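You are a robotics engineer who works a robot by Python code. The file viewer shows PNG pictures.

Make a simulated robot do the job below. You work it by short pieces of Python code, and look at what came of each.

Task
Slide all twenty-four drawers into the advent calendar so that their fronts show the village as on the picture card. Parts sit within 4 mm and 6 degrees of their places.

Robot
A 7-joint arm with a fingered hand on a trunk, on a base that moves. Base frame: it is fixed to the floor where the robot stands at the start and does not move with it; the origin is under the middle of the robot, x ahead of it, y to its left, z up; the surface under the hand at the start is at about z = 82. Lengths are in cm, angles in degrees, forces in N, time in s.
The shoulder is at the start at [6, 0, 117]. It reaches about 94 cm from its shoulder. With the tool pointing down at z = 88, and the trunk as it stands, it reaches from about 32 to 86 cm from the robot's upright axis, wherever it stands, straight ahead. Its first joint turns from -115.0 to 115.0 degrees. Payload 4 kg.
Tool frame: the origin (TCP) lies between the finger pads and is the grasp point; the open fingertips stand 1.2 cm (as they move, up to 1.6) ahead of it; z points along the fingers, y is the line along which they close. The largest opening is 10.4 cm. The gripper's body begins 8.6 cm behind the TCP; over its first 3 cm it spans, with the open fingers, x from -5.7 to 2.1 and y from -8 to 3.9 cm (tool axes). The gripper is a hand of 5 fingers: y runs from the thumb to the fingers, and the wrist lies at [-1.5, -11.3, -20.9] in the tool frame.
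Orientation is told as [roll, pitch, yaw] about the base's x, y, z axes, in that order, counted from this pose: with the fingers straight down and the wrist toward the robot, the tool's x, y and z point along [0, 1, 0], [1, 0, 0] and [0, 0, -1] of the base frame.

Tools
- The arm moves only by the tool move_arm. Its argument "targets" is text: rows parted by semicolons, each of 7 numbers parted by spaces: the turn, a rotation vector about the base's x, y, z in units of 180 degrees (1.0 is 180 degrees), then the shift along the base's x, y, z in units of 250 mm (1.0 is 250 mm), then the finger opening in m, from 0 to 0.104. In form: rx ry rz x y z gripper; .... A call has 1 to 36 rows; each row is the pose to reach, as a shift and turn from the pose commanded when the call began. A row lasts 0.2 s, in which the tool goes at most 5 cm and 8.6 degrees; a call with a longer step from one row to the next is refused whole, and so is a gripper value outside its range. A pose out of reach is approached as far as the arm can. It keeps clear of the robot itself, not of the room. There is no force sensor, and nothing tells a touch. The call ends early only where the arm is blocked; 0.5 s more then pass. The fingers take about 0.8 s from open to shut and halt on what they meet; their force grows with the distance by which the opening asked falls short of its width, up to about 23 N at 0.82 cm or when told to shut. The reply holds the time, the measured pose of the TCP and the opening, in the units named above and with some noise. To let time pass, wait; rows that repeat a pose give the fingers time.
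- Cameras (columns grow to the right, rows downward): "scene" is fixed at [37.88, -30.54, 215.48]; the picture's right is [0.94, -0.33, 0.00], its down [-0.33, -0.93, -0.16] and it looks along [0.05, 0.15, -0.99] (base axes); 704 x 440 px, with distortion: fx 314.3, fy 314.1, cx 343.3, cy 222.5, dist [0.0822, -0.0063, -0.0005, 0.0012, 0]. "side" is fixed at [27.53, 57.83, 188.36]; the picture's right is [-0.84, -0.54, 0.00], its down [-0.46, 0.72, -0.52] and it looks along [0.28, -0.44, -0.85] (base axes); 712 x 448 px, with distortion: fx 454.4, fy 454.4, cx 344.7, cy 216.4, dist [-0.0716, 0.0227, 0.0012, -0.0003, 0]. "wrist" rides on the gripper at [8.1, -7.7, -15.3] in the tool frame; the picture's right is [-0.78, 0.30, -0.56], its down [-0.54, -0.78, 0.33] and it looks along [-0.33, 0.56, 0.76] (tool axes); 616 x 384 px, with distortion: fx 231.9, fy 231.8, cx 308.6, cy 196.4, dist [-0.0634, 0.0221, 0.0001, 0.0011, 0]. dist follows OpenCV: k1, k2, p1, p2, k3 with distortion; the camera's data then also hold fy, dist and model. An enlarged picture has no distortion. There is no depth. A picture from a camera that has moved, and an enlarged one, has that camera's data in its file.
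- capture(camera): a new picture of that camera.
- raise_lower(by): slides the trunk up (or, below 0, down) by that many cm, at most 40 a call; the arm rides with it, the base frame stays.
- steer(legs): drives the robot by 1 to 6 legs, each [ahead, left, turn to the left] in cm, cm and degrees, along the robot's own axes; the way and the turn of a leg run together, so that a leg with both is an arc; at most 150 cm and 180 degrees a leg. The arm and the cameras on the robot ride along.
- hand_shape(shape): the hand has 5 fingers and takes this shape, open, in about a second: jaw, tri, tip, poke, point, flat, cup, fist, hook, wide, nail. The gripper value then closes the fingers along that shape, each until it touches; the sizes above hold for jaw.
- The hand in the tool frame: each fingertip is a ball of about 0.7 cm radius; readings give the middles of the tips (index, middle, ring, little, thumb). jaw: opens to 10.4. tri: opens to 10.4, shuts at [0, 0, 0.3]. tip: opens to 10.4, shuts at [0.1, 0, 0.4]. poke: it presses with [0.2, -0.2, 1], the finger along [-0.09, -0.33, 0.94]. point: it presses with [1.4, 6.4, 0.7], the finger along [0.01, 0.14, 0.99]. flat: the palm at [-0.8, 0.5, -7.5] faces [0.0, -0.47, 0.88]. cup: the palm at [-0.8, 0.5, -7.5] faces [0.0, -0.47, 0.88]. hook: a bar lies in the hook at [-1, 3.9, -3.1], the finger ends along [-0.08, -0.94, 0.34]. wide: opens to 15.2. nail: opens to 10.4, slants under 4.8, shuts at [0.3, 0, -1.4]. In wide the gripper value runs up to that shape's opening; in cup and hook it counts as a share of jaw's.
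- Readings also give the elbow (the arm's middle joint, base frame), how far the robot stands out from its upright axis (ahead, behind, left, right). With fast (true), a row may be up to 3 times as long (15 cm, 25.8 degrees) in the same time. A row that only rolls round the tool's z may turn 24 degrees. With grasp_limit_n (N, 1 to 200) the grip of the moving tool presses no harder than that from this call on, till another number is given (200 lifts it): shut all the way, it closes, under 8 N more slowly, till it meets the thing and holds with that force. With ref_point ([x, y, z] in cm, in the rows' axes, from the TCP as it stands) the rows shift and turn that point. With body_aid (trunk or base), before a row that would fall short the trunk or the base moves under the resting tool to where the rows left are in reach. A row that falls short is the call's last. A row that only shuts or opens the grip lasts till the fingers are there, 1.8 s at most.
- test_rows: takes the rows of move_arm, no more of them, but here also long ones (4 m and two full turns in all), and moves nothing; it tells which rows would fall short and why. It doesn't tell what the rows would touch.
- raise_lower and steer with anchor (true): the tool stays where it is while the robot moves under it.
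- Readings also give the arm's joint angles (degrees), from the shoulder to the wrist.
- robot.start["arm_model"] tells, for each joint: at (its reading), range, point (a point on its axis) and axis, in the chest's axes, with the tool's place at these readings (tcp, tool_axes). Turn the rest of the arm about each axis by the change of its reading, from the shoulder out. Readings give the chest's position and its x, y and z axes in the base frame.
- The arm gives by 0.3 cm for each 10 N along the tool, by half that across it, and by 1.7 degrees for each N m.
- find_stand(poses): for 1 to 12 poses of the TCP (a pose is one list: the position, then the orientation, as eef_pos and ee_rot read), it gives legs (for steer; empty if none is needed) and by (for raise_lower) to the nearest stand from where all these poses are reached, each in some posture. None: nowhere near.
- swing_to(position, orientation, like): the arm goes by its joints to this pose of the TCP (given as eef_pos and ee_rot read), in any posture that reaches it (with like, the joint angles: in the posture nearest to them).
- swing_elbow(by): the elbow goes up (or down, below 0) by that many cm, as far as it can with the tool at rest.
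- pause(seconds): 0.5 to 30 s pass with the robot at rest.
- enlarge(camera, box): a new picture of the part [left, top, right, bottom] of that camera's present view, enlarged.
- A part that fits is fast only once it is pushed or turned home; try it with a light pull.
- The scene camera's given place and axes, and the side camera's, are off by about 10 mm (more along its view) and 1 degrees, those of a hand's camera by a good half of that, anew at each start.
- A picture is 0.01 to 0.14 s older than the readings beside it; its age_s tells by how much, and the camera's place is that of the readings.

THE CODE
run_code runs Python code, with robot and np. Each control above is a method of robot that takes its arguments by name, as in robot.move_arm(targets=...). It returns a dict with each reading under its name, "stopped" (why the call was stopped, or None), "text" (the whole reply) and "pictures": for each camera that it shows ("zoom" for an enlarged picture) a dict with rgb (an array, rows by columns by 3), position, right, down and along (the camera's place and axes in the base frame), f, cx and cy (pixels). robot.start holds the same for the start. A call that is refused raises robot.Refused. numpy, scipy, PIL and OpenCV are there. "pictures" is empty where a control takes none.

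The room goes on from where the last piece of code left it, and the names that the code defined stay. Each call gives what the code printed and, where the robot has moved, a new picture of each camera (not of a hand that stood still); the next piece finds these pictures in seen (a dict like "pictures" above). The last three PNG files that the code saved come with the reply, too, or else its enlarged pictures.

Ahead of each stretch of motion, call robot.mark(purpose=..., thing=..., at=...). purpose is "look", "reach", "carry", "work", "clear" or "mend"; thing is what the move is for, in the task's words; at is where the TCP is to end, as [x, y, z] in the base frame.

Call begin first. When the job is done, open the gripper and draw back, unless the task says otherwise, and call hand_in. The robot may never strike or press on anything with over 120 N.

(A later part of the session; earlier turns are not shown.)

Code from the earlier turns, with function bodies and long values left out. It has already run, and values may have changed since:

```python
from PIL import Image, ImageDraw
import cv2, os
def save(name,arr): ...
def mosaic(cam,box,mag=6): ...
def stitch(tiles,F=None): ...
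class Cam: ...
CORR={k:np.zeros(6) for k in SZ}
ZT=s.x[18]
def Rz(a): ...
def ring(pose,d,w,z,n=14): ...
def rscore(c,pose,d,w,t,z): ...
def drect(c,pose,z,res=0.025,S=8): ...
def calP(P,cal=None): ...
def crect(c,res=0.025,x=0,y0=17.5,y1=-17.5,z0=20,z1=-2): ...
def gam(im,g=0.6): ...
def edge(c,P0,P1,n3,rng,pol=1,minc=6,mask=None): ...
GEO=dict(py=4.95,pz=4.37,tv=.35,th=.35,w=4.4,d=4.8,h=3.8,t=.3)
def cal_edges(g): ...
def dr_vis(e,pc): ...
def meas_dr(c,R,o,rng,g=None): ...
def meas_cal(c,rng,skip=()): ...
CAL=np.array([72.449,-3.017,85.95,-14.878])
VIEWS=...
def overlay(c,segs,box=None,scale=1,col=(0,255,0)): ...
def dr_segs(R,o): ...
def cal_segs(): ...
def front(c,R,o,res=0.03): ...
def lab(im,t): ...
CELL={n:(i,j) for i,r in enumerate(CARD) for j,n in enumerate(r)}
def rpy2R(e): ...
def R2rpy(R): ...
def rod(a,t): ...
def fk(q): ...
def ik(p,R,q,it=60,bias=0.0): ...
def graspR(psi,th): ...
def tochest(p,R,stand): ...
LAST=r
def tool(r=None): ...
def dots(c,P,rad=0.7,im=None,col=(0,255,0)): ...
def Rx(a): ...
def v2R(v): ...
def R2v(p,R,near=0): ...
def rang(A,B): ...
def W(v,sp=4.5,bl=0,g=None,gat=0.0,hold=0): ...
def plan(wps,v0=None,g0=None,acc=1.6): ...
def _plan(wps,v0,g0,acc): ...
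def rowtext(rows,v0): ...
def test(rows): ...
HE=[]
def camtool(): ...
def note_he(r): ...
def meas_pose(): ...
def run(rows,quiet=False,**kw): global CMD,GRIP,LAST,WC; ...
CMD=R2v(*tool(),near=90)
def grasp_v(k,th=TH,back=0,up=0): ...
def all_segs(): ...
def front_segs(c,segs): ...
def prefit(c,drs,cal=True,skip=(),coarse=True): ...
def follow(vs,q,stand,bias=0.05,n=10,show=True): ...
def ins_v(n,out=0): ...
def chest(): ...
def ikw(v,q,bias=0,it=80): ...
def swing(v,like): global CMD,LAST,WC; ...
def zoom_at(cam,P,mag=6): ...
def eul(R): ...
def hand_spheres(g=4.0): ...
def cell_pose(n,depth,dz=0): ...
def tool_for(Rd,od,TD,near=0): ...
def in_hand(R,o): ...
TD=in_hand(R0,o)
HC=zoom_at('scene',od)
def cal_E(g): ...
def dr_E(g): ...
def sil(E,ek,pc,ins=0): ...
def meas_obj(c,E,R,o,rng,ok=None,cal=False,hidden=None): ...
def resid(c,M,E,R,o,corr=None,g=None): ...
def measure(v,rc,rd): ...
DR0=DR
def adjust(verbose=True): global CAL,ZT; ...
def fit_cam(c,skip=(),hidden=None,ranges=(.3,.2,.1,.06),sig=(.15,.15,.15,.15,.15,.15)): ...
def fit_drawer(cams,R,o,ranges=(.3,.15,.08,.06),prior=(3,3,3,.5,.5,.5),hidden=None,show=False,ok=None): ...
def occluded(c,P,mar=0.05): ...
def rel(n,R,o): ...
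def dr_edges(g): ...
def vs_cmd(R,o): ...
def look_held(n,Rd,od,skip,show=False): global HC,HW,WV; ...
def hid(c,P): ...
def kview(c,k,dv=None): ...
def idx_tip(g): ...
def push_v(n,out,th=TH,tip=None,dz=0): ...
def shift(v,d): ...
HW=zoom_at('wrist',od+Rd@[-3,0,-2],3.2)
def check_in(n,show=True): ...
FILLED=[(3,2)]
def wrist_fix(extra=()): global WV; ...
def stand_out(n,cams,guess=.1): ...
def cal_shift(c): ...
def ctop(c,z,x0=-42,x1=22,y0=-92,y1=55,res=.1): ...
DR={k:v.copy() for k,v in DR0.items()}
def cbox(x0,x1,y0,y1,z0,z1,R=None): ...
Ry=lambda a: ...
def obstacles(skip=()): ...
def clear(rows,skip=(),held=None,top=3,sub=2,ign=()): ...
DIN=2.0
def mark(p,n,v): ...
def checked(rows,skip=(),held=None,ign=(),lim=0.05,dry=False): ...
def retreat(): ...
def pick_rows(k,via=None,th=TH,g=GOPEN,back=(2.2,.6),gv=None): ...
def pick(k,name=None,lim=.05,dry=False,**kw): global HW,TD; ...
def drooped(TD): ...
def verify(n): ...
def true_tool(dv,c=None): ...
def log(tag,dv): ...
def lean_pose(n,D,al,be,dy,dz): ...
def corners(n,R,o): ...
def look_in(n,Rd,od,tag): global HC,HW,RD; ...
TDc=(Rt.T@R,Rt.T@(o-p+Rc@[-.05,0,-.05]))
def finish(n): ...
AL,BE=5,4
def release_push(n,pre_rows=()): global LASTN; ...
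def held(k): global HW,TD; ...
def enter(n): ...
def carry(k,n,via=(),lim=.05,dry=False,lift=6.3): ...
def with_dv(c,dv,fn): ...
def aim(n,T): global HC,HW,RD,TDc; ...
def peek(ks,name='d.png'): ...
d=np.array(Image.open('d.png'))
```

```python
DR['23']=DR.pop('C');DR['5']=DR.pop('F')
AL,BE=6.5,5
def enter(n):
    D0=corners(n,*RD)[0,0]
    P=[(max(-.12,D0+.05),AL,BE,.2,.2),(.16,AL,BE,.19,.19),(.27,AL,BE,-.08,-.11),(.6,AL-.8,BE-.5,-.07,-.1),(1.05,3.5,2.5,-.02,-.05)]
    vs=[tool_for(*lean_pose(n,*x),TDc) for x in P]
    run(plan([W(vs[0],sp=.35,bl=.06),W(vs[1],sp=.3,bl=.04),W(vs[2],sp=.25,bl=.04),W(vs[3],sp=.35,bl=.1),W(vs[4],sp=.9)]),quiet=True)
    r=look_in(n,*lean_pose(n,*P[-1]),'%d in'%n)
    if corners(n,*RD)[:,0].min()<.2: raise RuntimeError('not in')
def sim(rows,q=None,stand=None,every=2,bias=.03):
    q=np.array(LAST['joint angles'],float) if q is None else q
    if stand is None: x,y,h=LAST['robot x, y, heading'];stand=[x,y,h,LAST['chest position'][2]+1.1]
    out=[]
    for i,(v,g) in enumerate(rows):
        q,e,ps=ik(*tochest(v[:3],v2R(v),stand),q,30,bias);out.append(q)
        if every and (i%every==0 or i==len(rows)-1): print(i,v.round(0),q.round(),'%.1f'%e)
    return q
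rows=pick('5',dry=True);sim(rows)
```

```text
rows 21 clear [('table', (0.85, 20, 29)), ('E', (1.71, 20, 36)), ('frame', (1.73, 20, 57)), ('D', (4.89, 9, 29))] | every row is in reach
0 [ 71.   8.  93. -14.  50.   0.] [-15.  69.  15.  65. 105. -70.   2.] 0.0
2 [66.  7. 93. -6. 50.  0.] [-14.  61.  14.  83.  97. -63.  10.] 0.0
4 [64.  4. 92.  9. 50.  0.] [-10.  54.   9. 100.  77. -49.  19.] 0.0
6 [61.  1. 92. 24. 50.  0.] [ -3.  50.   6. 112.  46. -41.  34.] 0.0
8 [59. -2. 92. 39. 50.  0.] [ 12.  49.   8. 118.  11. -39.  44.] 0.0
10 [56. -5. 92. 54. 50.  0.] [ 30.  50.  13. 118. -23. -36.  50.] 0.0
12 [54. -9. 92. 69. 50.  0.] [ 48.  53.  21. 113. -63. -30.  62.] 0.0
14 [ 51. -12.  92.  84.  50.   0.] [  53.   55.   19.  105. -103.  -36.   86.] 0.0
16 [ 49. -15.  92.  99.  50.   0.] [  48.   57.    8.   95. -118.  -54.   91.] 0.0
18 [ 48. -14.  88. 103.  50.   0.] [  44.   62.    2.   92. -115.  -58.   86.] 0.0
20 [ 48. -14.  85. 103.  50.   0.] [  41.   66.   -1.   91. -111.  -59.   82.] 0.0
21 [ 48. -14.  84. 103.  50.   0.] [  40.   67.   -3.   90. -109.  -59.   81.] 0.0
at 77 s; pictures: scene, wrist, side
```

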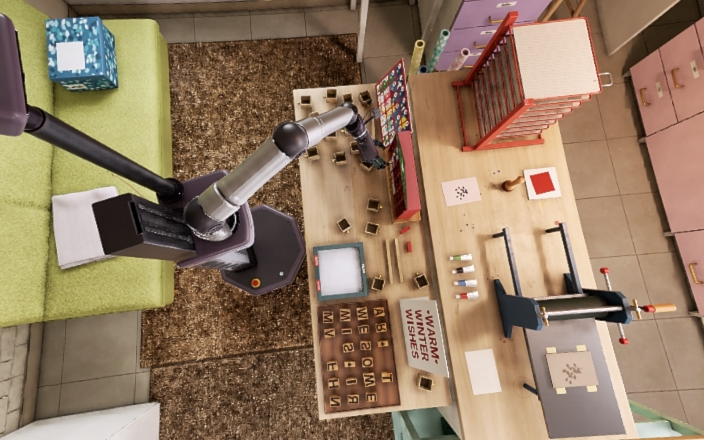

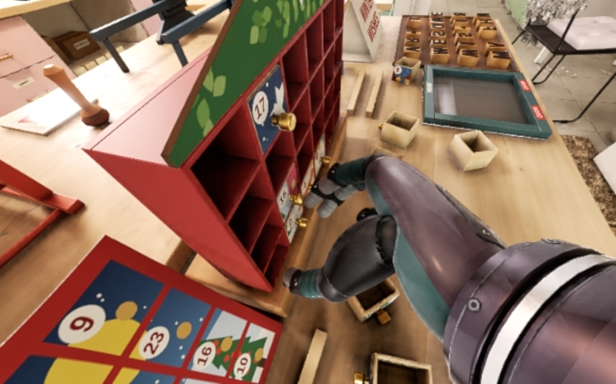

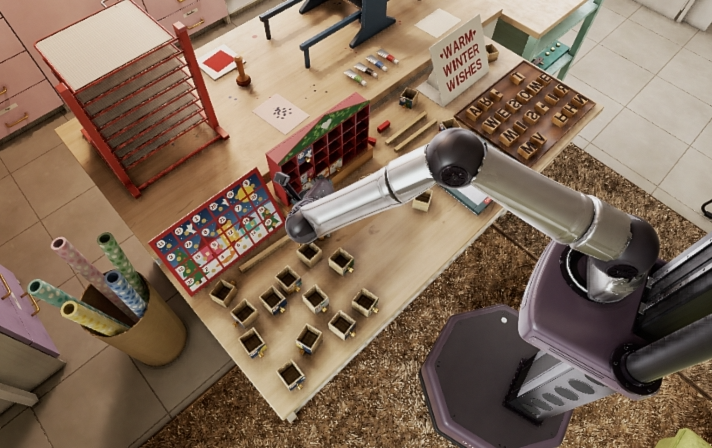

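```python
def show_front(name='b.png'):
    p,Rt=true_tool(np.zeros(6),HW);R,o=Rt@TD[0],Rt@TD[1]+p
    save(name,cv2.resize(gam(front(HW,R,o),.8),(428,385)))
pick('5');show_front()
rows=carry('5',5,dry=True);sim(rows,every=3)
```

```text
rows 21 clear [('table', (0.85, 20, 29)), ('E', (1.71, 20, 36)), ('frame', (1.73, 20, 57)), ('D', (4.89, 9, 29))] | every row is in reach
t 83.9 rows 23 pose [ 47.88 -13.89  84.37 103.    49.9   -0.  ] err [ 0.04 -0.21  0.1  -0.16 -0.1  -0.  ] grip 3.65 q [  52   68   14   90 -124  -49   87]
held [-0.   0.2 -0.7] [ 0.13 -0.14  0.04] TD [ 2.26 -0.07  0.19] wrist:19/0.27 sd [0.15 0.16 0.16 0.01 0.01 0.02] [[0.78, 2.56, 0.41], [-0.93, 2.52, 0.5]] [0.0, -2.97, 0.25]
rows 21 clear [('cal', (0.58, 20, 'held')), ('table', (2.11, 0, 28)), ('k15', (2.27, 19, 'held')), ('E', (2.37, 0, 33))] | every row is in reach
0 [ 48. -14.  86. 103.  50.   0.] [  50.   66.   10.   91. -121.  -51.   86.] 0.0
3 [ 49. -13.  91.  95.  49.  -0.] [  45.   56.    5.  100. -108.  -52.   86.] 0.0
6 [ 52. -10.  91.  72.  48.  -0.] [ 45.  53.  13. 113. -73. -38.  71.] 0.0
9 [55. -7. 92. 49. 47. -0.] [ 32.  50.  12. 121. -22. -42.  51.] 0.0
12 [58. -4. 93. 26. 45. -0.] [ 11.  50.  11. 120.  25. -48.  44.] 0.0
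15 [61. -1. 93.  3. 44. -0.] [ -4.  53.  12. 108.  68. -55.  33.] 0.0
18 [ 65.   1.  94. -17.  42.  -0.] [-10.  60.  15.  88.  94. -68.  23.] 0.0
20 [ 68.   1.  94. -19.  42.  -0.] [ -9.  63.  14.  80.  95. -69.  19.] 0.0
at 84 s; pictures: scene, wrist, side, a.png, b.png
```

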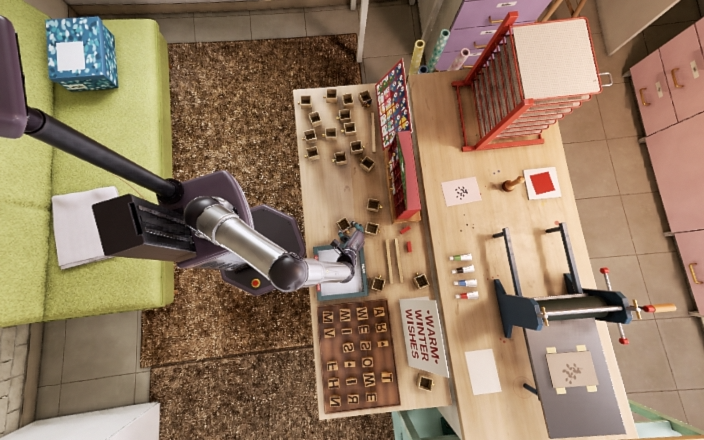

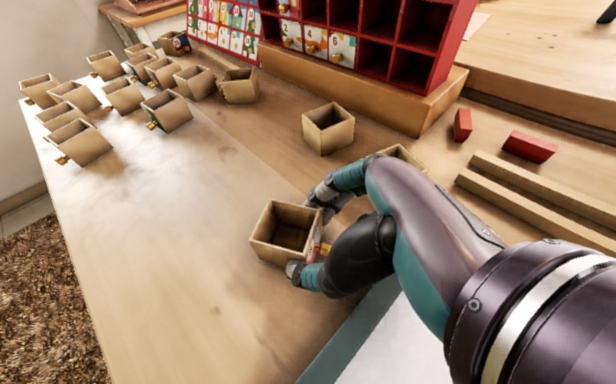

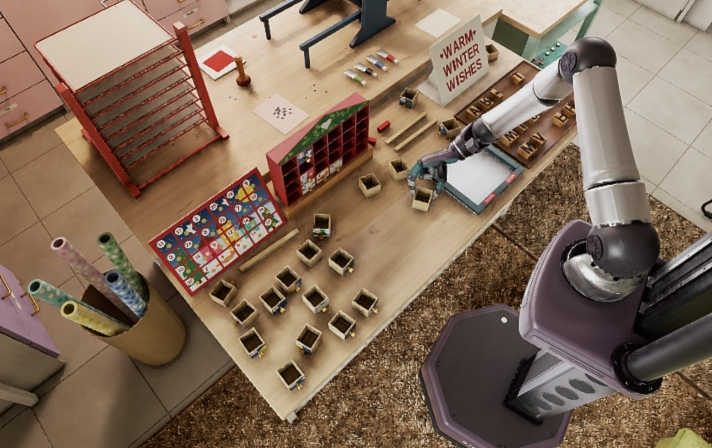

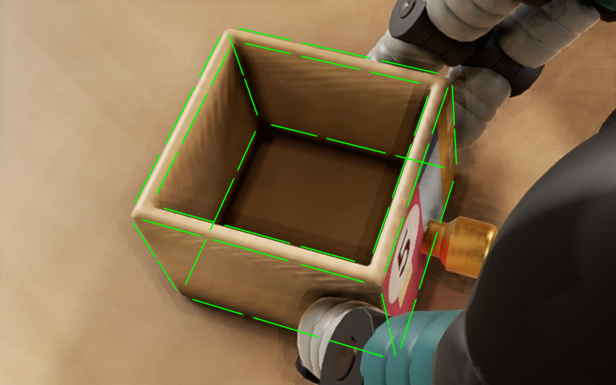

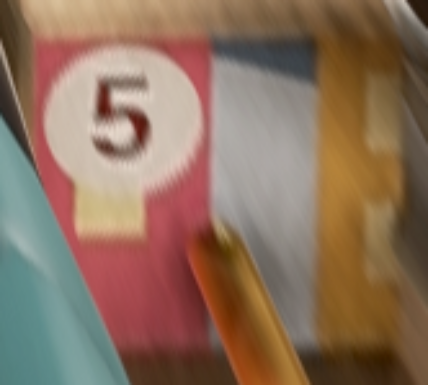

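```python
V5=Cam(stitch(mosaic('wrist',[0,0,480,260],3.5)),'wrist')
dv,info=fit_cam(V5,skip=FILLED);print(dv,info)
VIEWS.append(dict(c=V5,dr=['D','13','10','22','14'],cal=True,skip=list(FILLED),dv=dv))
old=dict(CAL=CAL.copy(),ZT=ZT,CORR={k:v.copy() for k,v in CORR.items()},GEO=dict(GEO))
for v in VIEWS: measure(v,.1,.12 if v is VIEWS[-1] else .08)
adjust()
print('HE',camtool()[0],np.array([h[0] for h in HE]).std(0))
```

```text
[-0.076  0.004 -0.057  0.109  0.144 -0.039] n 17 med 0.18 sd [0.12 0.11 0.1  0.08 0.07 0.06]
cost 473.0 med [(521, 0.25), (463, 0.27), (330, 0.28), (174, 0.31), (212, 0.38), (160, 0.35), (81, 0.46), (106, 0.4)]
[[ 0.458  1.354  0.305 -0.294  1.018  1.195]
 [-0.185 -0.206  0.361  0.012 -0.524  0.484]
 [-0.292  0.131 -0.142 -0.023 -0.02  -0.915]]
CAL [ 72.138  -3.263  86.929 -14.179] +- [0.051 0.048 0.101 0.073] ZT 85.725
{'py': '4.911+-0.009', 'pz': '4.307+-0.008', 'tv': '0.431+-0.008', 'th': '0.425+-0.010', 'w': '4.400+-0.010', 'd': '4.796+-0.011', 'h': '3.814+-0.011', 't': '0.314+-0.005', 'rc': '0.091+-0.017', 'rd': '0.114+-0.009', 'ins': '0.025+-0.007', 'bw': '0.092+-0.057', 'bs': '0.045+-0.057', 'bc': '0.054+-0.039'}
[[ 0.032  0.018  0.05   0.035 -0.074 -0.045]
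 [ 0.075 -0.036  0.02  -0.024  0.038 -0.062]
 [ 0.055  0.001 -0.065  0.043  0.064  0.052]
 [ 0.006  0.034 -0.019 -0.072 -0.007 -0.01 ]
 [-0.062 -0.002 -0.012  0.015 -0.061  0.067]
 [-0.116 -0.01   0.021  0.003  0.039 -0.016]]
HE [  8.104  -7.644 -15.279] [0.081 0.086 0.085]
at 84 s; pictures: 480_zoom.png, 481_zoom.png, 482_zoom.png
```

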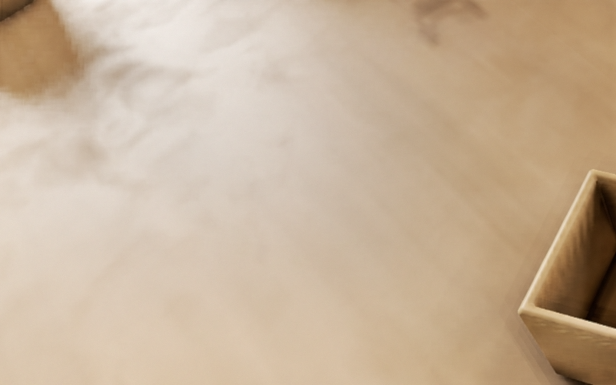

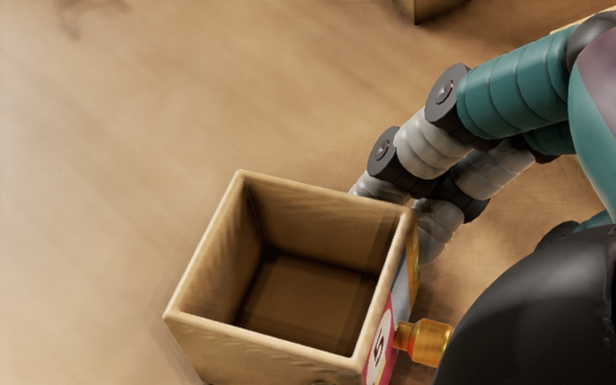

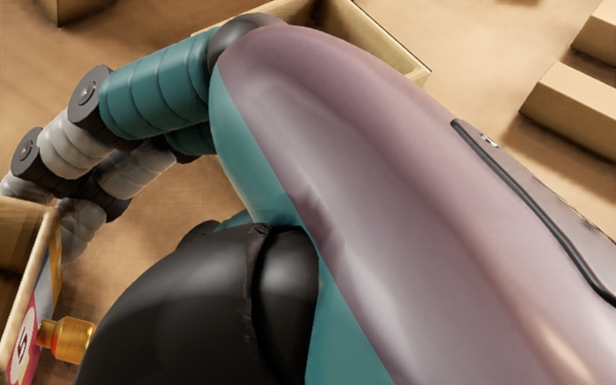

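```python
ZTAB=ZT-GEO['h'];ALIAS={'23':'C','5':'F'}
for k in DR: DR[k]=DR0[ALIAS.get(k,k)].copy()
GX=1.0
def finish(n):
    global DIN
    T=vs_cmd(*RD);tip=T[0].T@(np.array([.9,2.6,.4])-T[1])
    DIN=float(np.clip(GEO['d']/2-tip[0]-.7-.28,1.6,2.2));print('DIN',round(DIN,2))
    vin=tool_for(*lean_pose(n,DIN,1.0,0,.045,.0),T)
    mark('carry',n,vin)
    return release_push(n,plan([W(vin,sp=.7)]))
held('5');carry('5',5);enter(5);finish(5)
```

```text
held [-0.   0.2 -0.7] [ 0.03 -0.07  0.03] TD [ 2.3  -0.15  0.1 ] wrist:18/0.27 sd [0.19 0.16 0.16 0.01 0.01 0.02] [[0.78, 2.56, 0.41], [-0.93, 2.52, 0.5]] [0.0, -2.97, 0.25]
rows 21 clear [('cal', (0.59, 20, 'held')), ('table', (2.01, 0, 28)), ('k15', (2.27, 19, 'held')), ('E', (2.28, 0, 33))] | every row is in reach
t 89.1 rows 21 pose [ 67.75   0.66  93.73 -18.6   42.2   -0.3 ] err [ 0.07  0.14 -0.02  0.07 -0.11 -0.11] grip 3.55 q [ -2  66  25  80  87 -75  20]
cam [-0.09  0.05 -0.09  0.11  0.02  0.13] n 60 med 0.21 sd [0.06 0.06 0.04 0.02 0.02 0.02]
5 pre true-cmd [ 0.02  0.09 -0.09  0.09 -0.12 -0.12] read-cmd [ 0.03  0.15 -0.02  0.07 -0.11 -0.11]
wrist [-0.91  0.04  0.19 -0.9  -7.61 -4.73] wrist:18/0.26 sd [0.18 0.16 0.16 0.01 0.01 0.02] slip [-0.8 -1.   0.2] [0.05 0.05 0.08]
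both  [-0.91  0.03  0.18 -0.93 -7.62 -4.71] wrist:18/0.34 scene:10/0.35 sd [0.17 0.16 0.15 0.01 0.01 0.01] lead corner [-0.47  0.07  0.19]
5 in true-cmd [ 0.01  0.01 -0.02 -0.1   0.2  -0.19] read-cmd [ 0.09  0.04  0.08 -0.11  0.07 -0.25]
in [ 0.85 -0.04  0.05  0.83 -3.06 -2.05] wrist:10/0.42 scene:11/0.39 sd [0.42 0.28 0.28 0.01 0.01 0.02] [[1.03, 0.06, 0.12], [0.88, 0.02, 0.06], [0.83, 0.11, -0.05], [0.67, -0.03, 0.01]]
DIN 2.2
t 96.0 rows 10 pose [ 70.88   3.31  92.41 -14.4   49.9    0.1 ] err [-0.04  0.14 -0.27 -0.22 -0.1   0.1 ] grip 5.52 q [ -3  69  27  70  91 -74   5]
stands out 5 [('wrist', -0.02, 5), ('scene', 0.08, 5), ('side', -0.04, 5)] calendar [ 0.01 -0.01 -0.04]
at 96 s; pictures: scene, wrist, side, a.png, b.png, c.png
```

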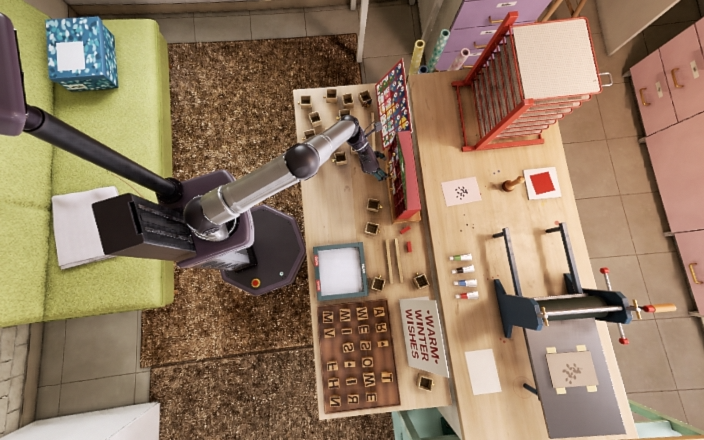

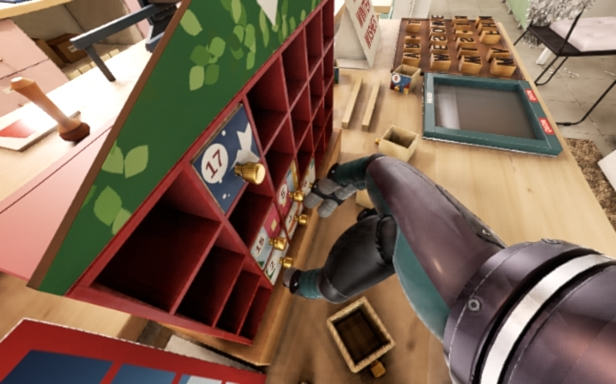

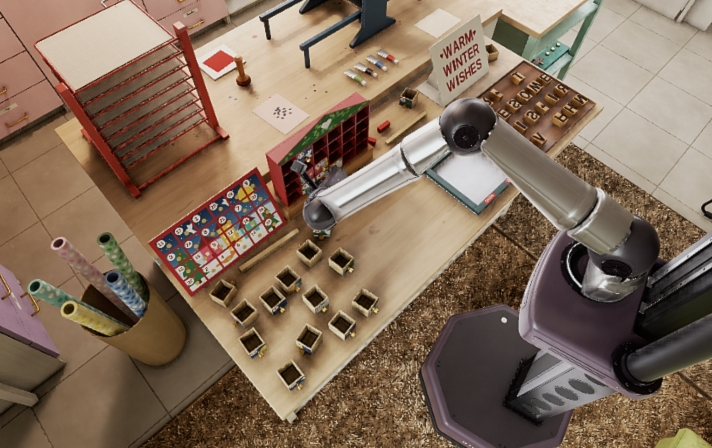

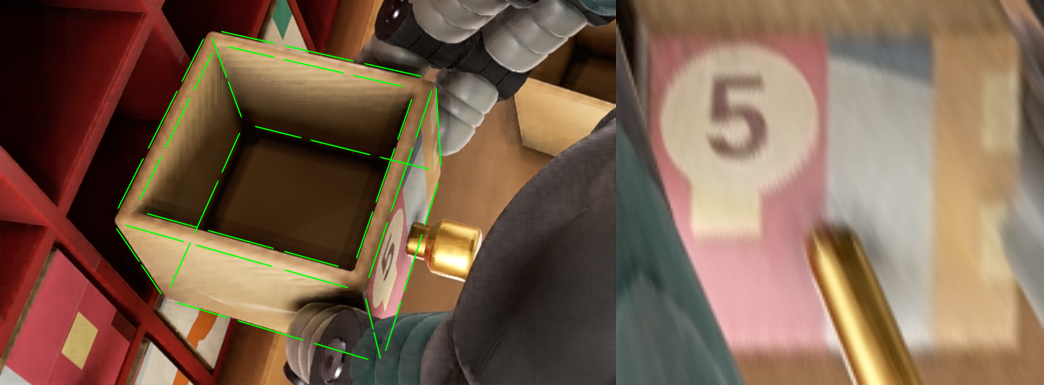

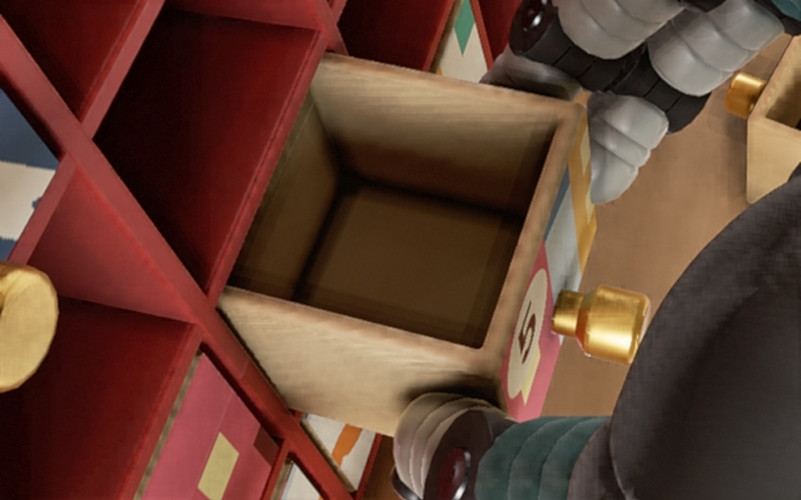

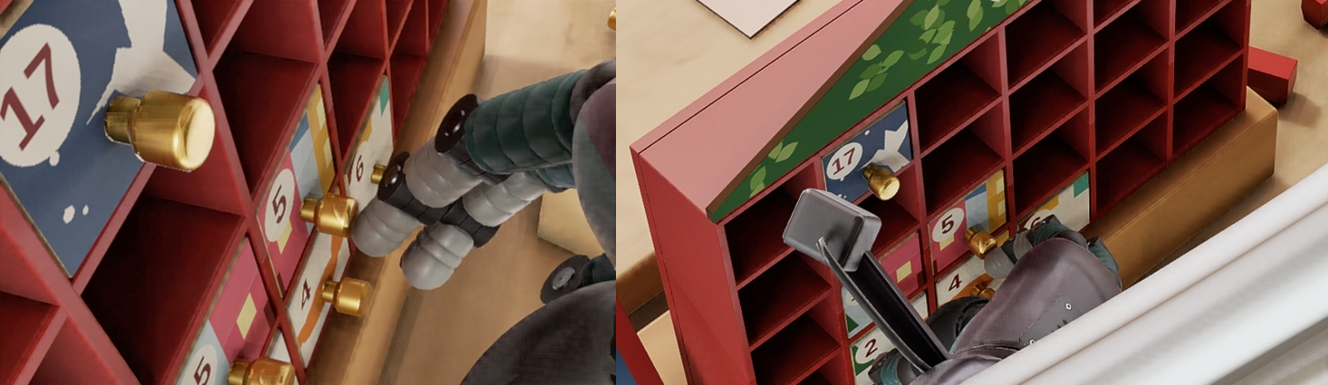

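```python
def stand_cal(n,y,h=None,z=119.1):
    p=calP([n-70.74,y,0]);return [p[0],p[1],CAL[3] if h is None else h,z]
print(((np.zeros(3)-CAL[:3])@Rz(CAL[3])))
c0=Cam(robot.start['pictures']['scene'],'scene');c1=Cam(robot.start['pictures']['side'],'side')
print('chest corners',c1.onz(np.array([[521,335],[525,300],[545,250],[578,221]]),107).round(0))
def top_v(k,off=0,th=90,h=2.9,up=0):
    x,y,psi=DR[k];return np.r_[x,y,ZTAB+h+up,psi+off,th,0]
def chain(vs,stand,q=None,n=8,bias=.1):
    q=np.array(LAST['joint angles'],float) if q is None else q
    q,e,ps=ik(*tochest(vs[0][:3],v2R(vs[0]),stand),q,80,bias)
    for a,b in zip(vs[:-1],vs[1:]):
        for s_ in np.linspace(0,1,n)[1:]:
            u=a+(b-a)*s_;q,e,ps=ik(*tochest(u[:3],v2R(u),stand),q,28,bias)
    return q,e
home=ins_v(18,6)
for n_,y_ in((8,-36),(14,-36),(14,-44),(18,-40)):
    st=stand_cal(n_,y_);print('stand',n_,y_,np.round(st))
    for nm,v in (('E',grasp_v('E')),('8',grasp_v('8')),('3',grasp_v('3')),('3 th60',grasp_v('3',60)),('Htop-90',top_v('H',-90)),('Htop0',top_v('H',0,110)),('Dtop0',top_v('D',0,100)),('ins3',ins_v(3)),('ins8',ins_v(8)),('ins16',ins_v(16))):
        q,e=chain([home,v],st);print('  ',nm,q.round(),'%.1f'%e)
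```

```text
[-70.739 -14.507 -86.929]
chest corners [[ 14.  20. 107.]
 [ 16.  13. 107.]
 [ 16.   1. 107.]
 [ 13. -10. 107.]]
stand 8 -36 [  2. -23. -14. 119.]
   E [  -7.   78.   -8.   60. -120.  -77.   94.] 0.0
   8 [   8.   92.   43.   39.  131. -113.   57.] 0.0
   3 [ -19.  115.   36.    2.  103. -114.  -11.] 18.8
   3 th60 [ -18.  112.   42.    2.  104. -114.  -16.] 18.1
   Htop-90 [ 43.  77.   8.  49.  17.  20. -37.] 0.0
   Htop0 [  38.  103.   69.    2.  -26.   90. -133.] 15.6
   Dtop0 [  1.  65.  33.  92.   4.   2. -74.] 0.0
   ins3 [ -60.   98.   32.    2.   97. -100.  -29.] 9.4
   ins8 [-42.  71.  24.  50. 108. -89.  -2.] 0.0
   ins16 [-28.  61.  21.  81. 101. -74.  12.] 0.0
stand 14 -36 [  8. -24. -14. 119.]
   E [  -6.   72.   -4.   77. -121.  -69.   86.] 0.0
   8 [  15.   86.   43.   61.  133. -104.   66.] 0.0
   3 [  -6.   94.   28.   27.  117. -106.   20.] 0.0
   3 th60 [  -2.   92.   34.   29.  118. -105.   14.] 0.0
   Htop-90 [ 56.  72.  25.  65. -15.  13. -22.] 0.0
   Htop0 [  61.   99.   79.   24.  -41.   76. -124.] 0.0
   Dtop0 [ -1.  61.  32. 104.  -9.  -7. -58.] 0.0
   ins3 [ -56.   83.   25.   24.  108. -100.   -8.] 0.0
   ins8 [-45.  65.  22.  62. 111. -89.   7.] 0.0
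   ins16 [-32.  57.  21.  91. 104. -74.  20.] 0.0
stand 14 -44 [  6. -32. -14. 119.]
   E [ -12.   72.   -1.   74. -118.  -64.   91.] 0.0
   8 [   8.   89.   49.   57.  134. -107.   73.] 0.0
   3 [ -19.  106.   37.    2.  109. -115.   12.] 1.4
   3 th60 [ -12.   99.   40.   12.  115. -112.   13.] 0.0
   Htop-90 [ 47.  65.  16.  79.  -4.   3. -21.] 0.0
   Htop0 [  70.   96.   76.   52.  -44.   61. -111.] 0.0
   Dtop0 [-14.  63.  29.  95.  16.  -5. -74.] 0.0
   ins3 [ -73.  106.   37.    2.   92. -104.  -36.] 23.7
   ins8 [-53.  78.  24.  35. 110. -98.  -4.] 0.0
   ins16 [-39.  63.  22.  76. 108. -81.  15.] 0.0
stand 18 -40 [ 11. -29. -14. 119.]
   E [  -9.   69.   -2.   85. -117.  -63.   83.] 0.0
   8 [  15.   85.   47.   71.  134. -100.   75.] 0.0
   3 [  -6.   88.   28.   42.  122. -103.   30.] 0.0
   3 th60 [  -1.   86.   34.   44.  122. -102.   25.] 0.0
   Htop-90 [ 58.  66.  24.  80. -28.   4.  -8.] 0.0
   Htop0 [  75.   99.   80.   52.  -49.   66. -113.] 0.0
   Dtop0 [-10.  59.  28. 106.  -2. -12. -56.] 0.0
   ins3 [ -65.   94.   30.    2.  102. -107.  -17.] 1.4
   ins8 [-51.  67.  22.  57. 114. -93.   8.] 0.0
   ins16 [-38.  58.  21.  90. 108. -78.  23.] 0.0
at 96 s; pictures: none, as the robot has not moved
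```

```python
def doit(k,n=None,**kw):
    n=int(k) if n is None else n
    pick(k,name=n,**kw);carry(k,n);enter(n);finish(n)
doit('22')
```

```text
rows 13 clear [('24', (0.8, 12, 2)), ('table', (0.85, 12, 29)), ('24kn', (2.66, 12, 2)), ('k15', (4.47, 0, 0))] | every row is in reach
t 100.3 rows 15 pose [44.11 22.02 84.34 -3.3  50.2   0.1 ] err [ 0.1   0.09 -0.02 -0.19  0.2   0.1 ] grip 3.87 q [-28  72  33  99  93 -84  43]
held [ 0.3  0.2 -0.1] [-0.03  0.11  0.02] TD [ 1.82 -0.06 -0.26] wrist:18/0.17 sd [0.16 0.19 0.15 0.01 0.01 0.02] [[0.83, 2.6, 0.41], [-0.9, 2.6, 0.46]] [-0.05, -2.86, 0.28]
rows 12 clear [('cal', (0.59, 11, 'held')), ('10', (1.3, 11, 'held')), ('24', (1.65, 0, 2)), ('23', (1.93, 7, 'held'))] | every row is in reach
t 103.2 rows 12 pose [ 70.7    9.81  89.52 -19.1   42.5   -0.4 ] err [ 0.03 -0.14 -0.03  0.23  0.01 -0.3 ] grip 3.77 q [-14  78  25  60  92 -81  14]
cam [-0.11  0.04 -0.23  0.04 -0.07  0.04] n 56 med 0.42 sd [0.05 0.06 0.07 0.02 0.02 0.02]
22 pre true-cmd [-0.04 -0.11 -0.04  0.32  0.12 -0.27] read-cmd [ 0.06 -0.13 -0.03  0.23  0.01 -0.3 ]
wrist [-1.06 -0.07  0.1  -1.01 -6.74 -4.23] wrist:18/0.29 sd [0.18 0.17 0.16 0.01 0.01 0.02] slip [-0.7 -0.4  0.4] [-0.04  0.1   0.  ]
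both  [-1.04 -0.08  0.09 -1.09 -7.14 -4.04] wrist:18/0.15 scene:9/0.21 sd [0.2  0.24 0.16 0.01 0.01 0.01] lead corner [-0.65  0.18  0.09]
22 in true-cmd [-0.09 -0.09 -0.    0.17  0.29 -0.01] read-cmd [-0.08 -0.06  0.02  0.12  0.25 -0.02]
in [ 0.76  0.01 -0.04 -0.14 -2.37 -3.05] wrist:10/0.39 scene:11/0.65 sd [0.33 0.21 0.24 0.01 0.01 0.02] [[0.95, 0.05, -0.01], [0.72, 0.04, 0.0], [0.8, 0.03, 0.08], [0.56, 0.06, 0.07]]
DIN 1.62
t 110.2 rows 10 pose [ 73.27  12.75  88.23 -14.4   50.    -0.1 ] err [-0.06  0.06 -0.15 -0.22  0.   -0.1 ] grip 5.61 q [-14  82  28  49  94 -79  -1]
stands out 22 [('wrist', -0.02, 5), ('scene', -0.04, 5), ('side', -0.04, 5)] calendar [ 0.01 -0.01 -0.04]
at 110 s; pictures: scene, wrist, side, a.png, b.png, c.png
```

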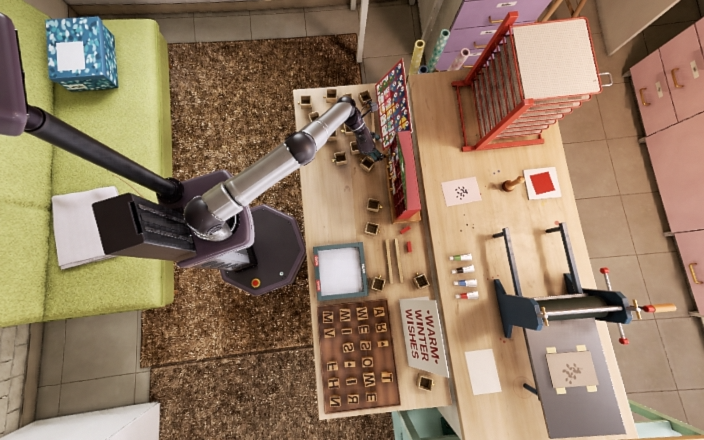

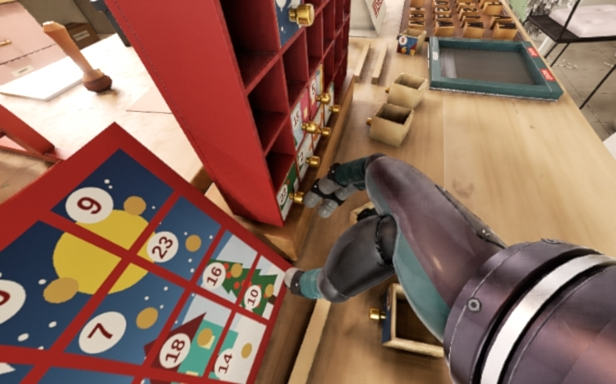

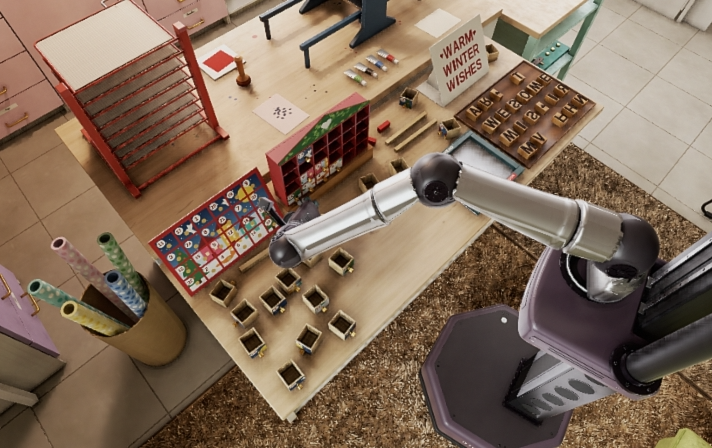

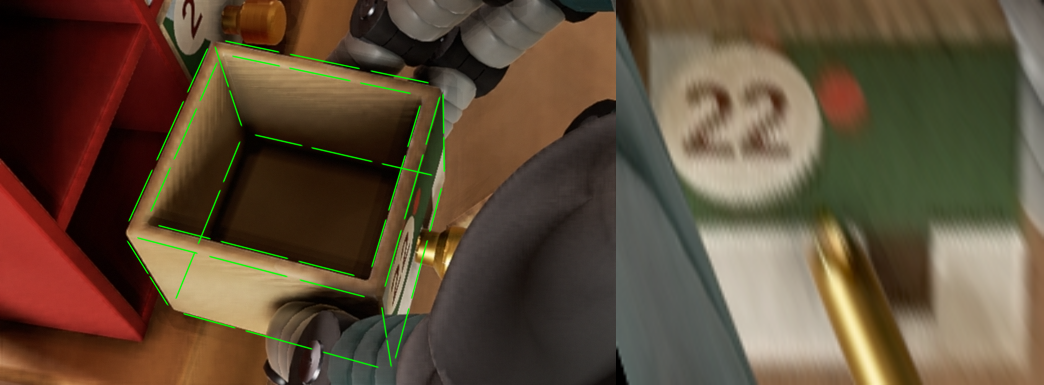

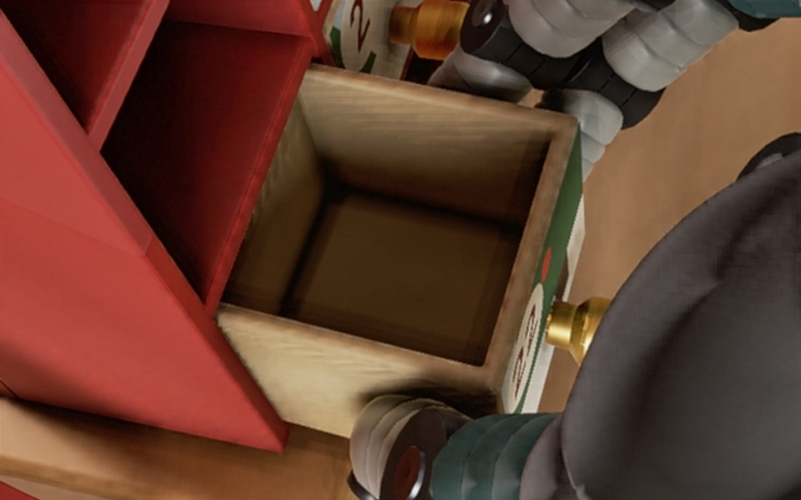

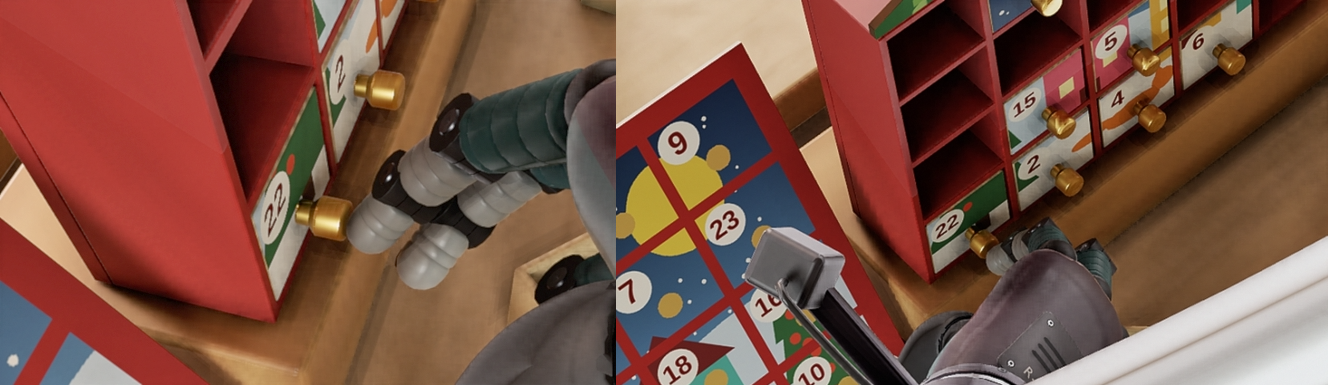

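```python
GX=.92
doit('13')
```

```text
rows 10 clear [('table', (0.85, 9, 29)), ('10', (2.46, 0, 29)), ('23', (3.88, 1, 0)), ('14', (4.34, 9, 5))] | every row is in reach
t 114.0 rows 12 pose [54.62 16.06 84.32 -8.6  50.1  -0.  ] err [-0.04  0.06 -0.04  0.02  0.1  -0.  ] grip 3.94 q [-18  72  29  89  90 -79  31]
held [-0.7  0.7  0.2] [-0.06  0.2   0.06] TD [ 2.04 -0.17 -0.11] wrist:18/0.29 sd [0.19 0.18 0.17 0.01 0.01 0.03] [[0.86, 2.46, 0.44], [-0.89, 2.47, 0.25]] [0.01, -2.86, 0.26]
rows 9 clear [('cal', (0.59, 8, 'held')), ('table', (2.07, 0, 28)), ('k15', (2.17, 8, 'held')), ('k22', (2.76, 8, 'held'))] | every row is in reach
t 116.4 rows 9 pose [ 70.33   9.92  93.69 -19.3   42.2    0.6 ] err [-0.08 -0.03 -0.1  -0.04  0.17 -0.05] grip 3.77 q [-12  72  26  64  93 -82  14]
cam [-0.06  0.02 -0.1   0.06 -0.02 -0.02] n 62 med 0.24 sd [0.06 0.06 0.05 0.03 0.02 0.03]
13 pre true-cmd [-0.13 -0.1  -0.03  0.18  0.22  0.03] read-cmd [-0.07 -0.05 -0.1  -0.04  0.17 -0.05]
wrist [-1.12 -0.13  0.21  0.97 -7.42 -4.38] wrist:18/0.27 sd [0.17 0.16 0.16 0.01 0.01 0.02] slip [ 1.  -1.1  0.4] [-0.02 -0.02  0.06]
both  [-1.12 -0.14  0.19  0.99 -7.43 -4.36] wrist:18/0.23 scene:10/0.33 sd [0.16 0.16 0.15 0.01 0.01 0.01] lead corner [-0.7   0.17  0.28]
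13 in true-cmd [-0.07 -0.01 -0.   -0.06 -0.08 -0.25] read-cmd [-0.06  0.02 -0.06 -0.2  -0.15 -0.22]
in [ 0.9  -0.03 -0.04 -0.16 -2.59 -4.79] wrist:10/0.21 scene:11/0.88 sd [0.32 0.2  0.24 0.01 0.01 0.02] [[1.17, 0.09, -0.01], [0.8, 0.0, 0.01], [1.0, 0.07, 0.08], [0.63, 0.03, 0.07]]
DIN 1.86
t 123.6 rows 10 pose [ 73.29  12.72  92.78 -14.3   50.2   -0.  ] err [-0.04  0.03  0.1  -0.12  0.2  -0.  ] grip 5.62 q [-14  76  29  52  96 -81  -2]
stands out 13 [('wrist', 0.05, 5), ('scene', -0.02, 4), ('side', 0.19, 5)] calendar [ 0.01 -0.01 -0.05]
at 124 s; pictures: scene, wrist, side, a.png, b.png, c.png
```

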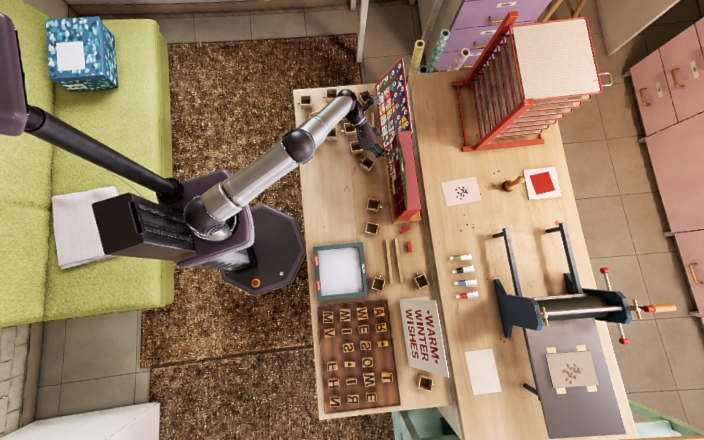

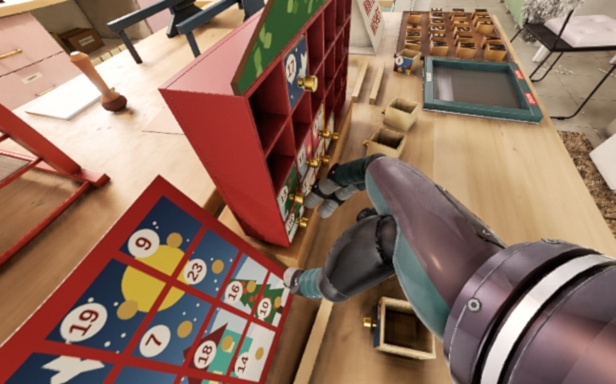

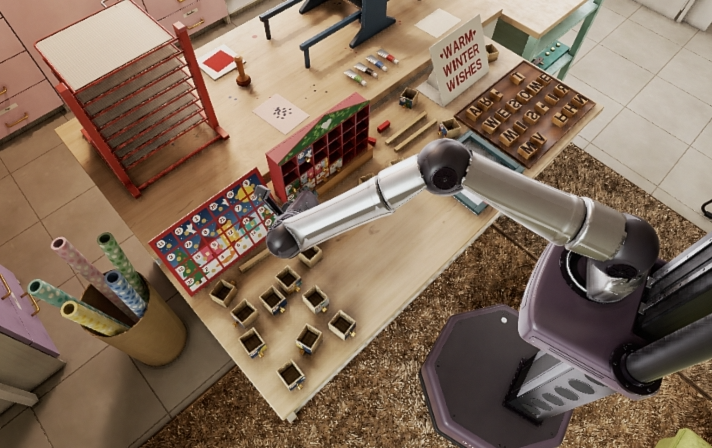

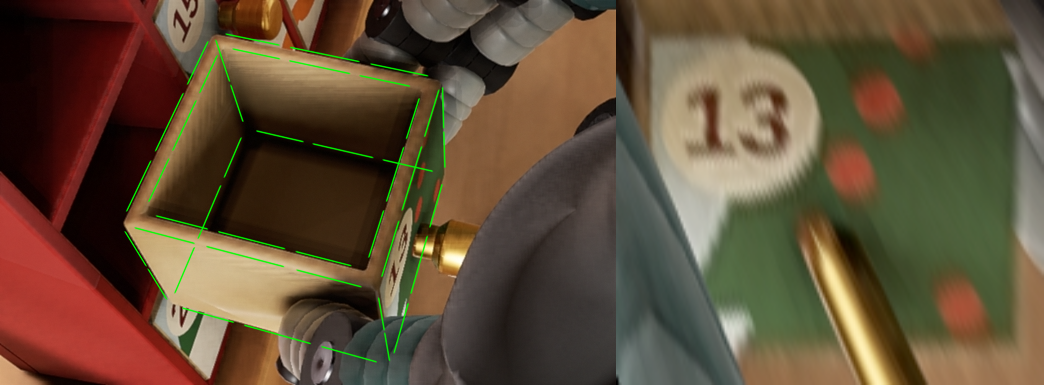

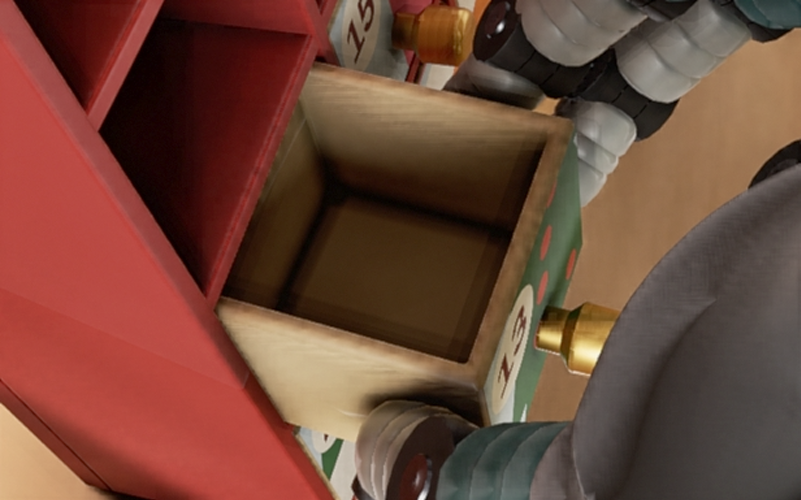

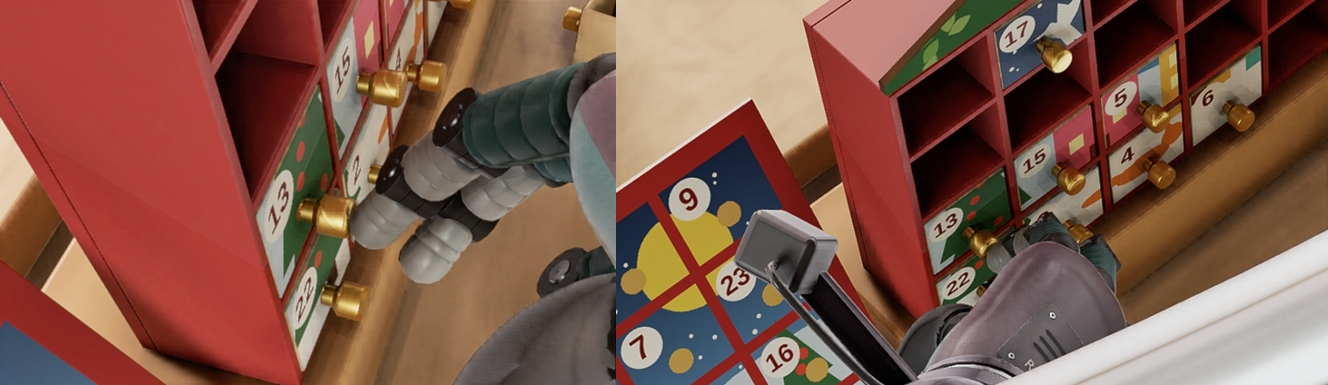

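```python
doit('24')
```

```text
rows 13 clear [('table', (0.85, 12, 29)), ('9', (2.76, 12, 0)), ('cal', (4.85, 0, 16)), ('k22', (4.93, 0, 16))] | every row is in reach
t 128.0 rows 15 pose [45.46 29.59 84.33 -5.8  49.9  -0.1 ] err [-0.07 -0.13 -0.03 -0.02 -0.1  -0.1 ] grip 3.88 q [-35  77  34  82  99 -89  36]
held [0.2 0.2 0.8] [-0.05  0.01  0.11] TD [ 2.07 -0.1  -0.12] wrist:18/0.22 sd [0.16 0.16 0.15 0.01 0.01 0.02] [[0.92, 2.5, 0.44], [-0.84, 2.61, 0.34]] [-0.03, -2.91, 0.32]
rows 13 clear [('cal', (0.59, 12, 'held')), ('k17', (1.08, 12, 'held')), ('table', (2.09, 0, 28)), ('9', (2.33, 1, 'held'))] | every row is in reach
t 131.1 rows 13 pose [ 69.31   5.41  98.24 -20.1   42.1   -0.5 ] err [ 0.09  0.15  0.17 -0.12 -0.14 -0.34] grip 3.87 q [ -7  64  27  73  93 -81  13]
cam [-0.04  0.06 -0.11  0.02  0.02  0.  ] n 56 med 0.23 sd [0.08 0.06 0.05 0.03 0.04 0.02]
24 pre true-cmd [ 0.06  0.05  0.1  -0.01 -0.1  -0.28] read-cmd [ 0.05  0.17  0.17 -0.12 -0.14 -0.34]
wrist [-0.96  0.01  0.36 -0.59 -8.01 -4.98] wrist:18/0.27 sd [0.17 0.17 0.15 0.01 0.01 0.02] slip [-0.3 -1.4 -0. ] [-0.05  0.05  0.06]
both  [-0.96  0.01  0.35 -0.61 -8.01 -4.95] wrist:18/0.24 scene:10/0.35 sd [0.16 0.16 0.14 0.01 0.01 0.01] lead corner [-0.5   0.09  0.38]
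24 in true-cmd [-0.1   0.07 -0.05 -0.01  0.19 -0.11] read-cmd [-0.02  0.08 -0.04 -0.12  0.24 -0.08]
in [ 0.71  0.02 -0.03  0.38 -5.11 -2.66] wrist:10/0.31 scene:8/0.35 sd [0.32 0.22 0.24 0.01 0.01 0.02] [[0.98, 0.02, 0.02], [0.77, 0.06, -0.01], [0.64, 0.03, 0.06], [0.43, 0.05, 0.09]]
DIN 1.91
t 138.4 rows 10 pose [ 72.08   7.79  97.07 -14.4   50.2   -0.1 ] err [-0.04 -0.14  0.08 -0.22  0.2  -0.1 ] grip 5.53 q [ -7  67  29  64  96 -79  -1]
stands out 24 [('wrist', 0.04, 5), ('scene', 0.05, 5), ('side', 0.06, 5)] calendar [ 0.01 -0.02 -0.05]
at 138 s; pictures: scene, wrist, side, a.png, b.png, c.png
```

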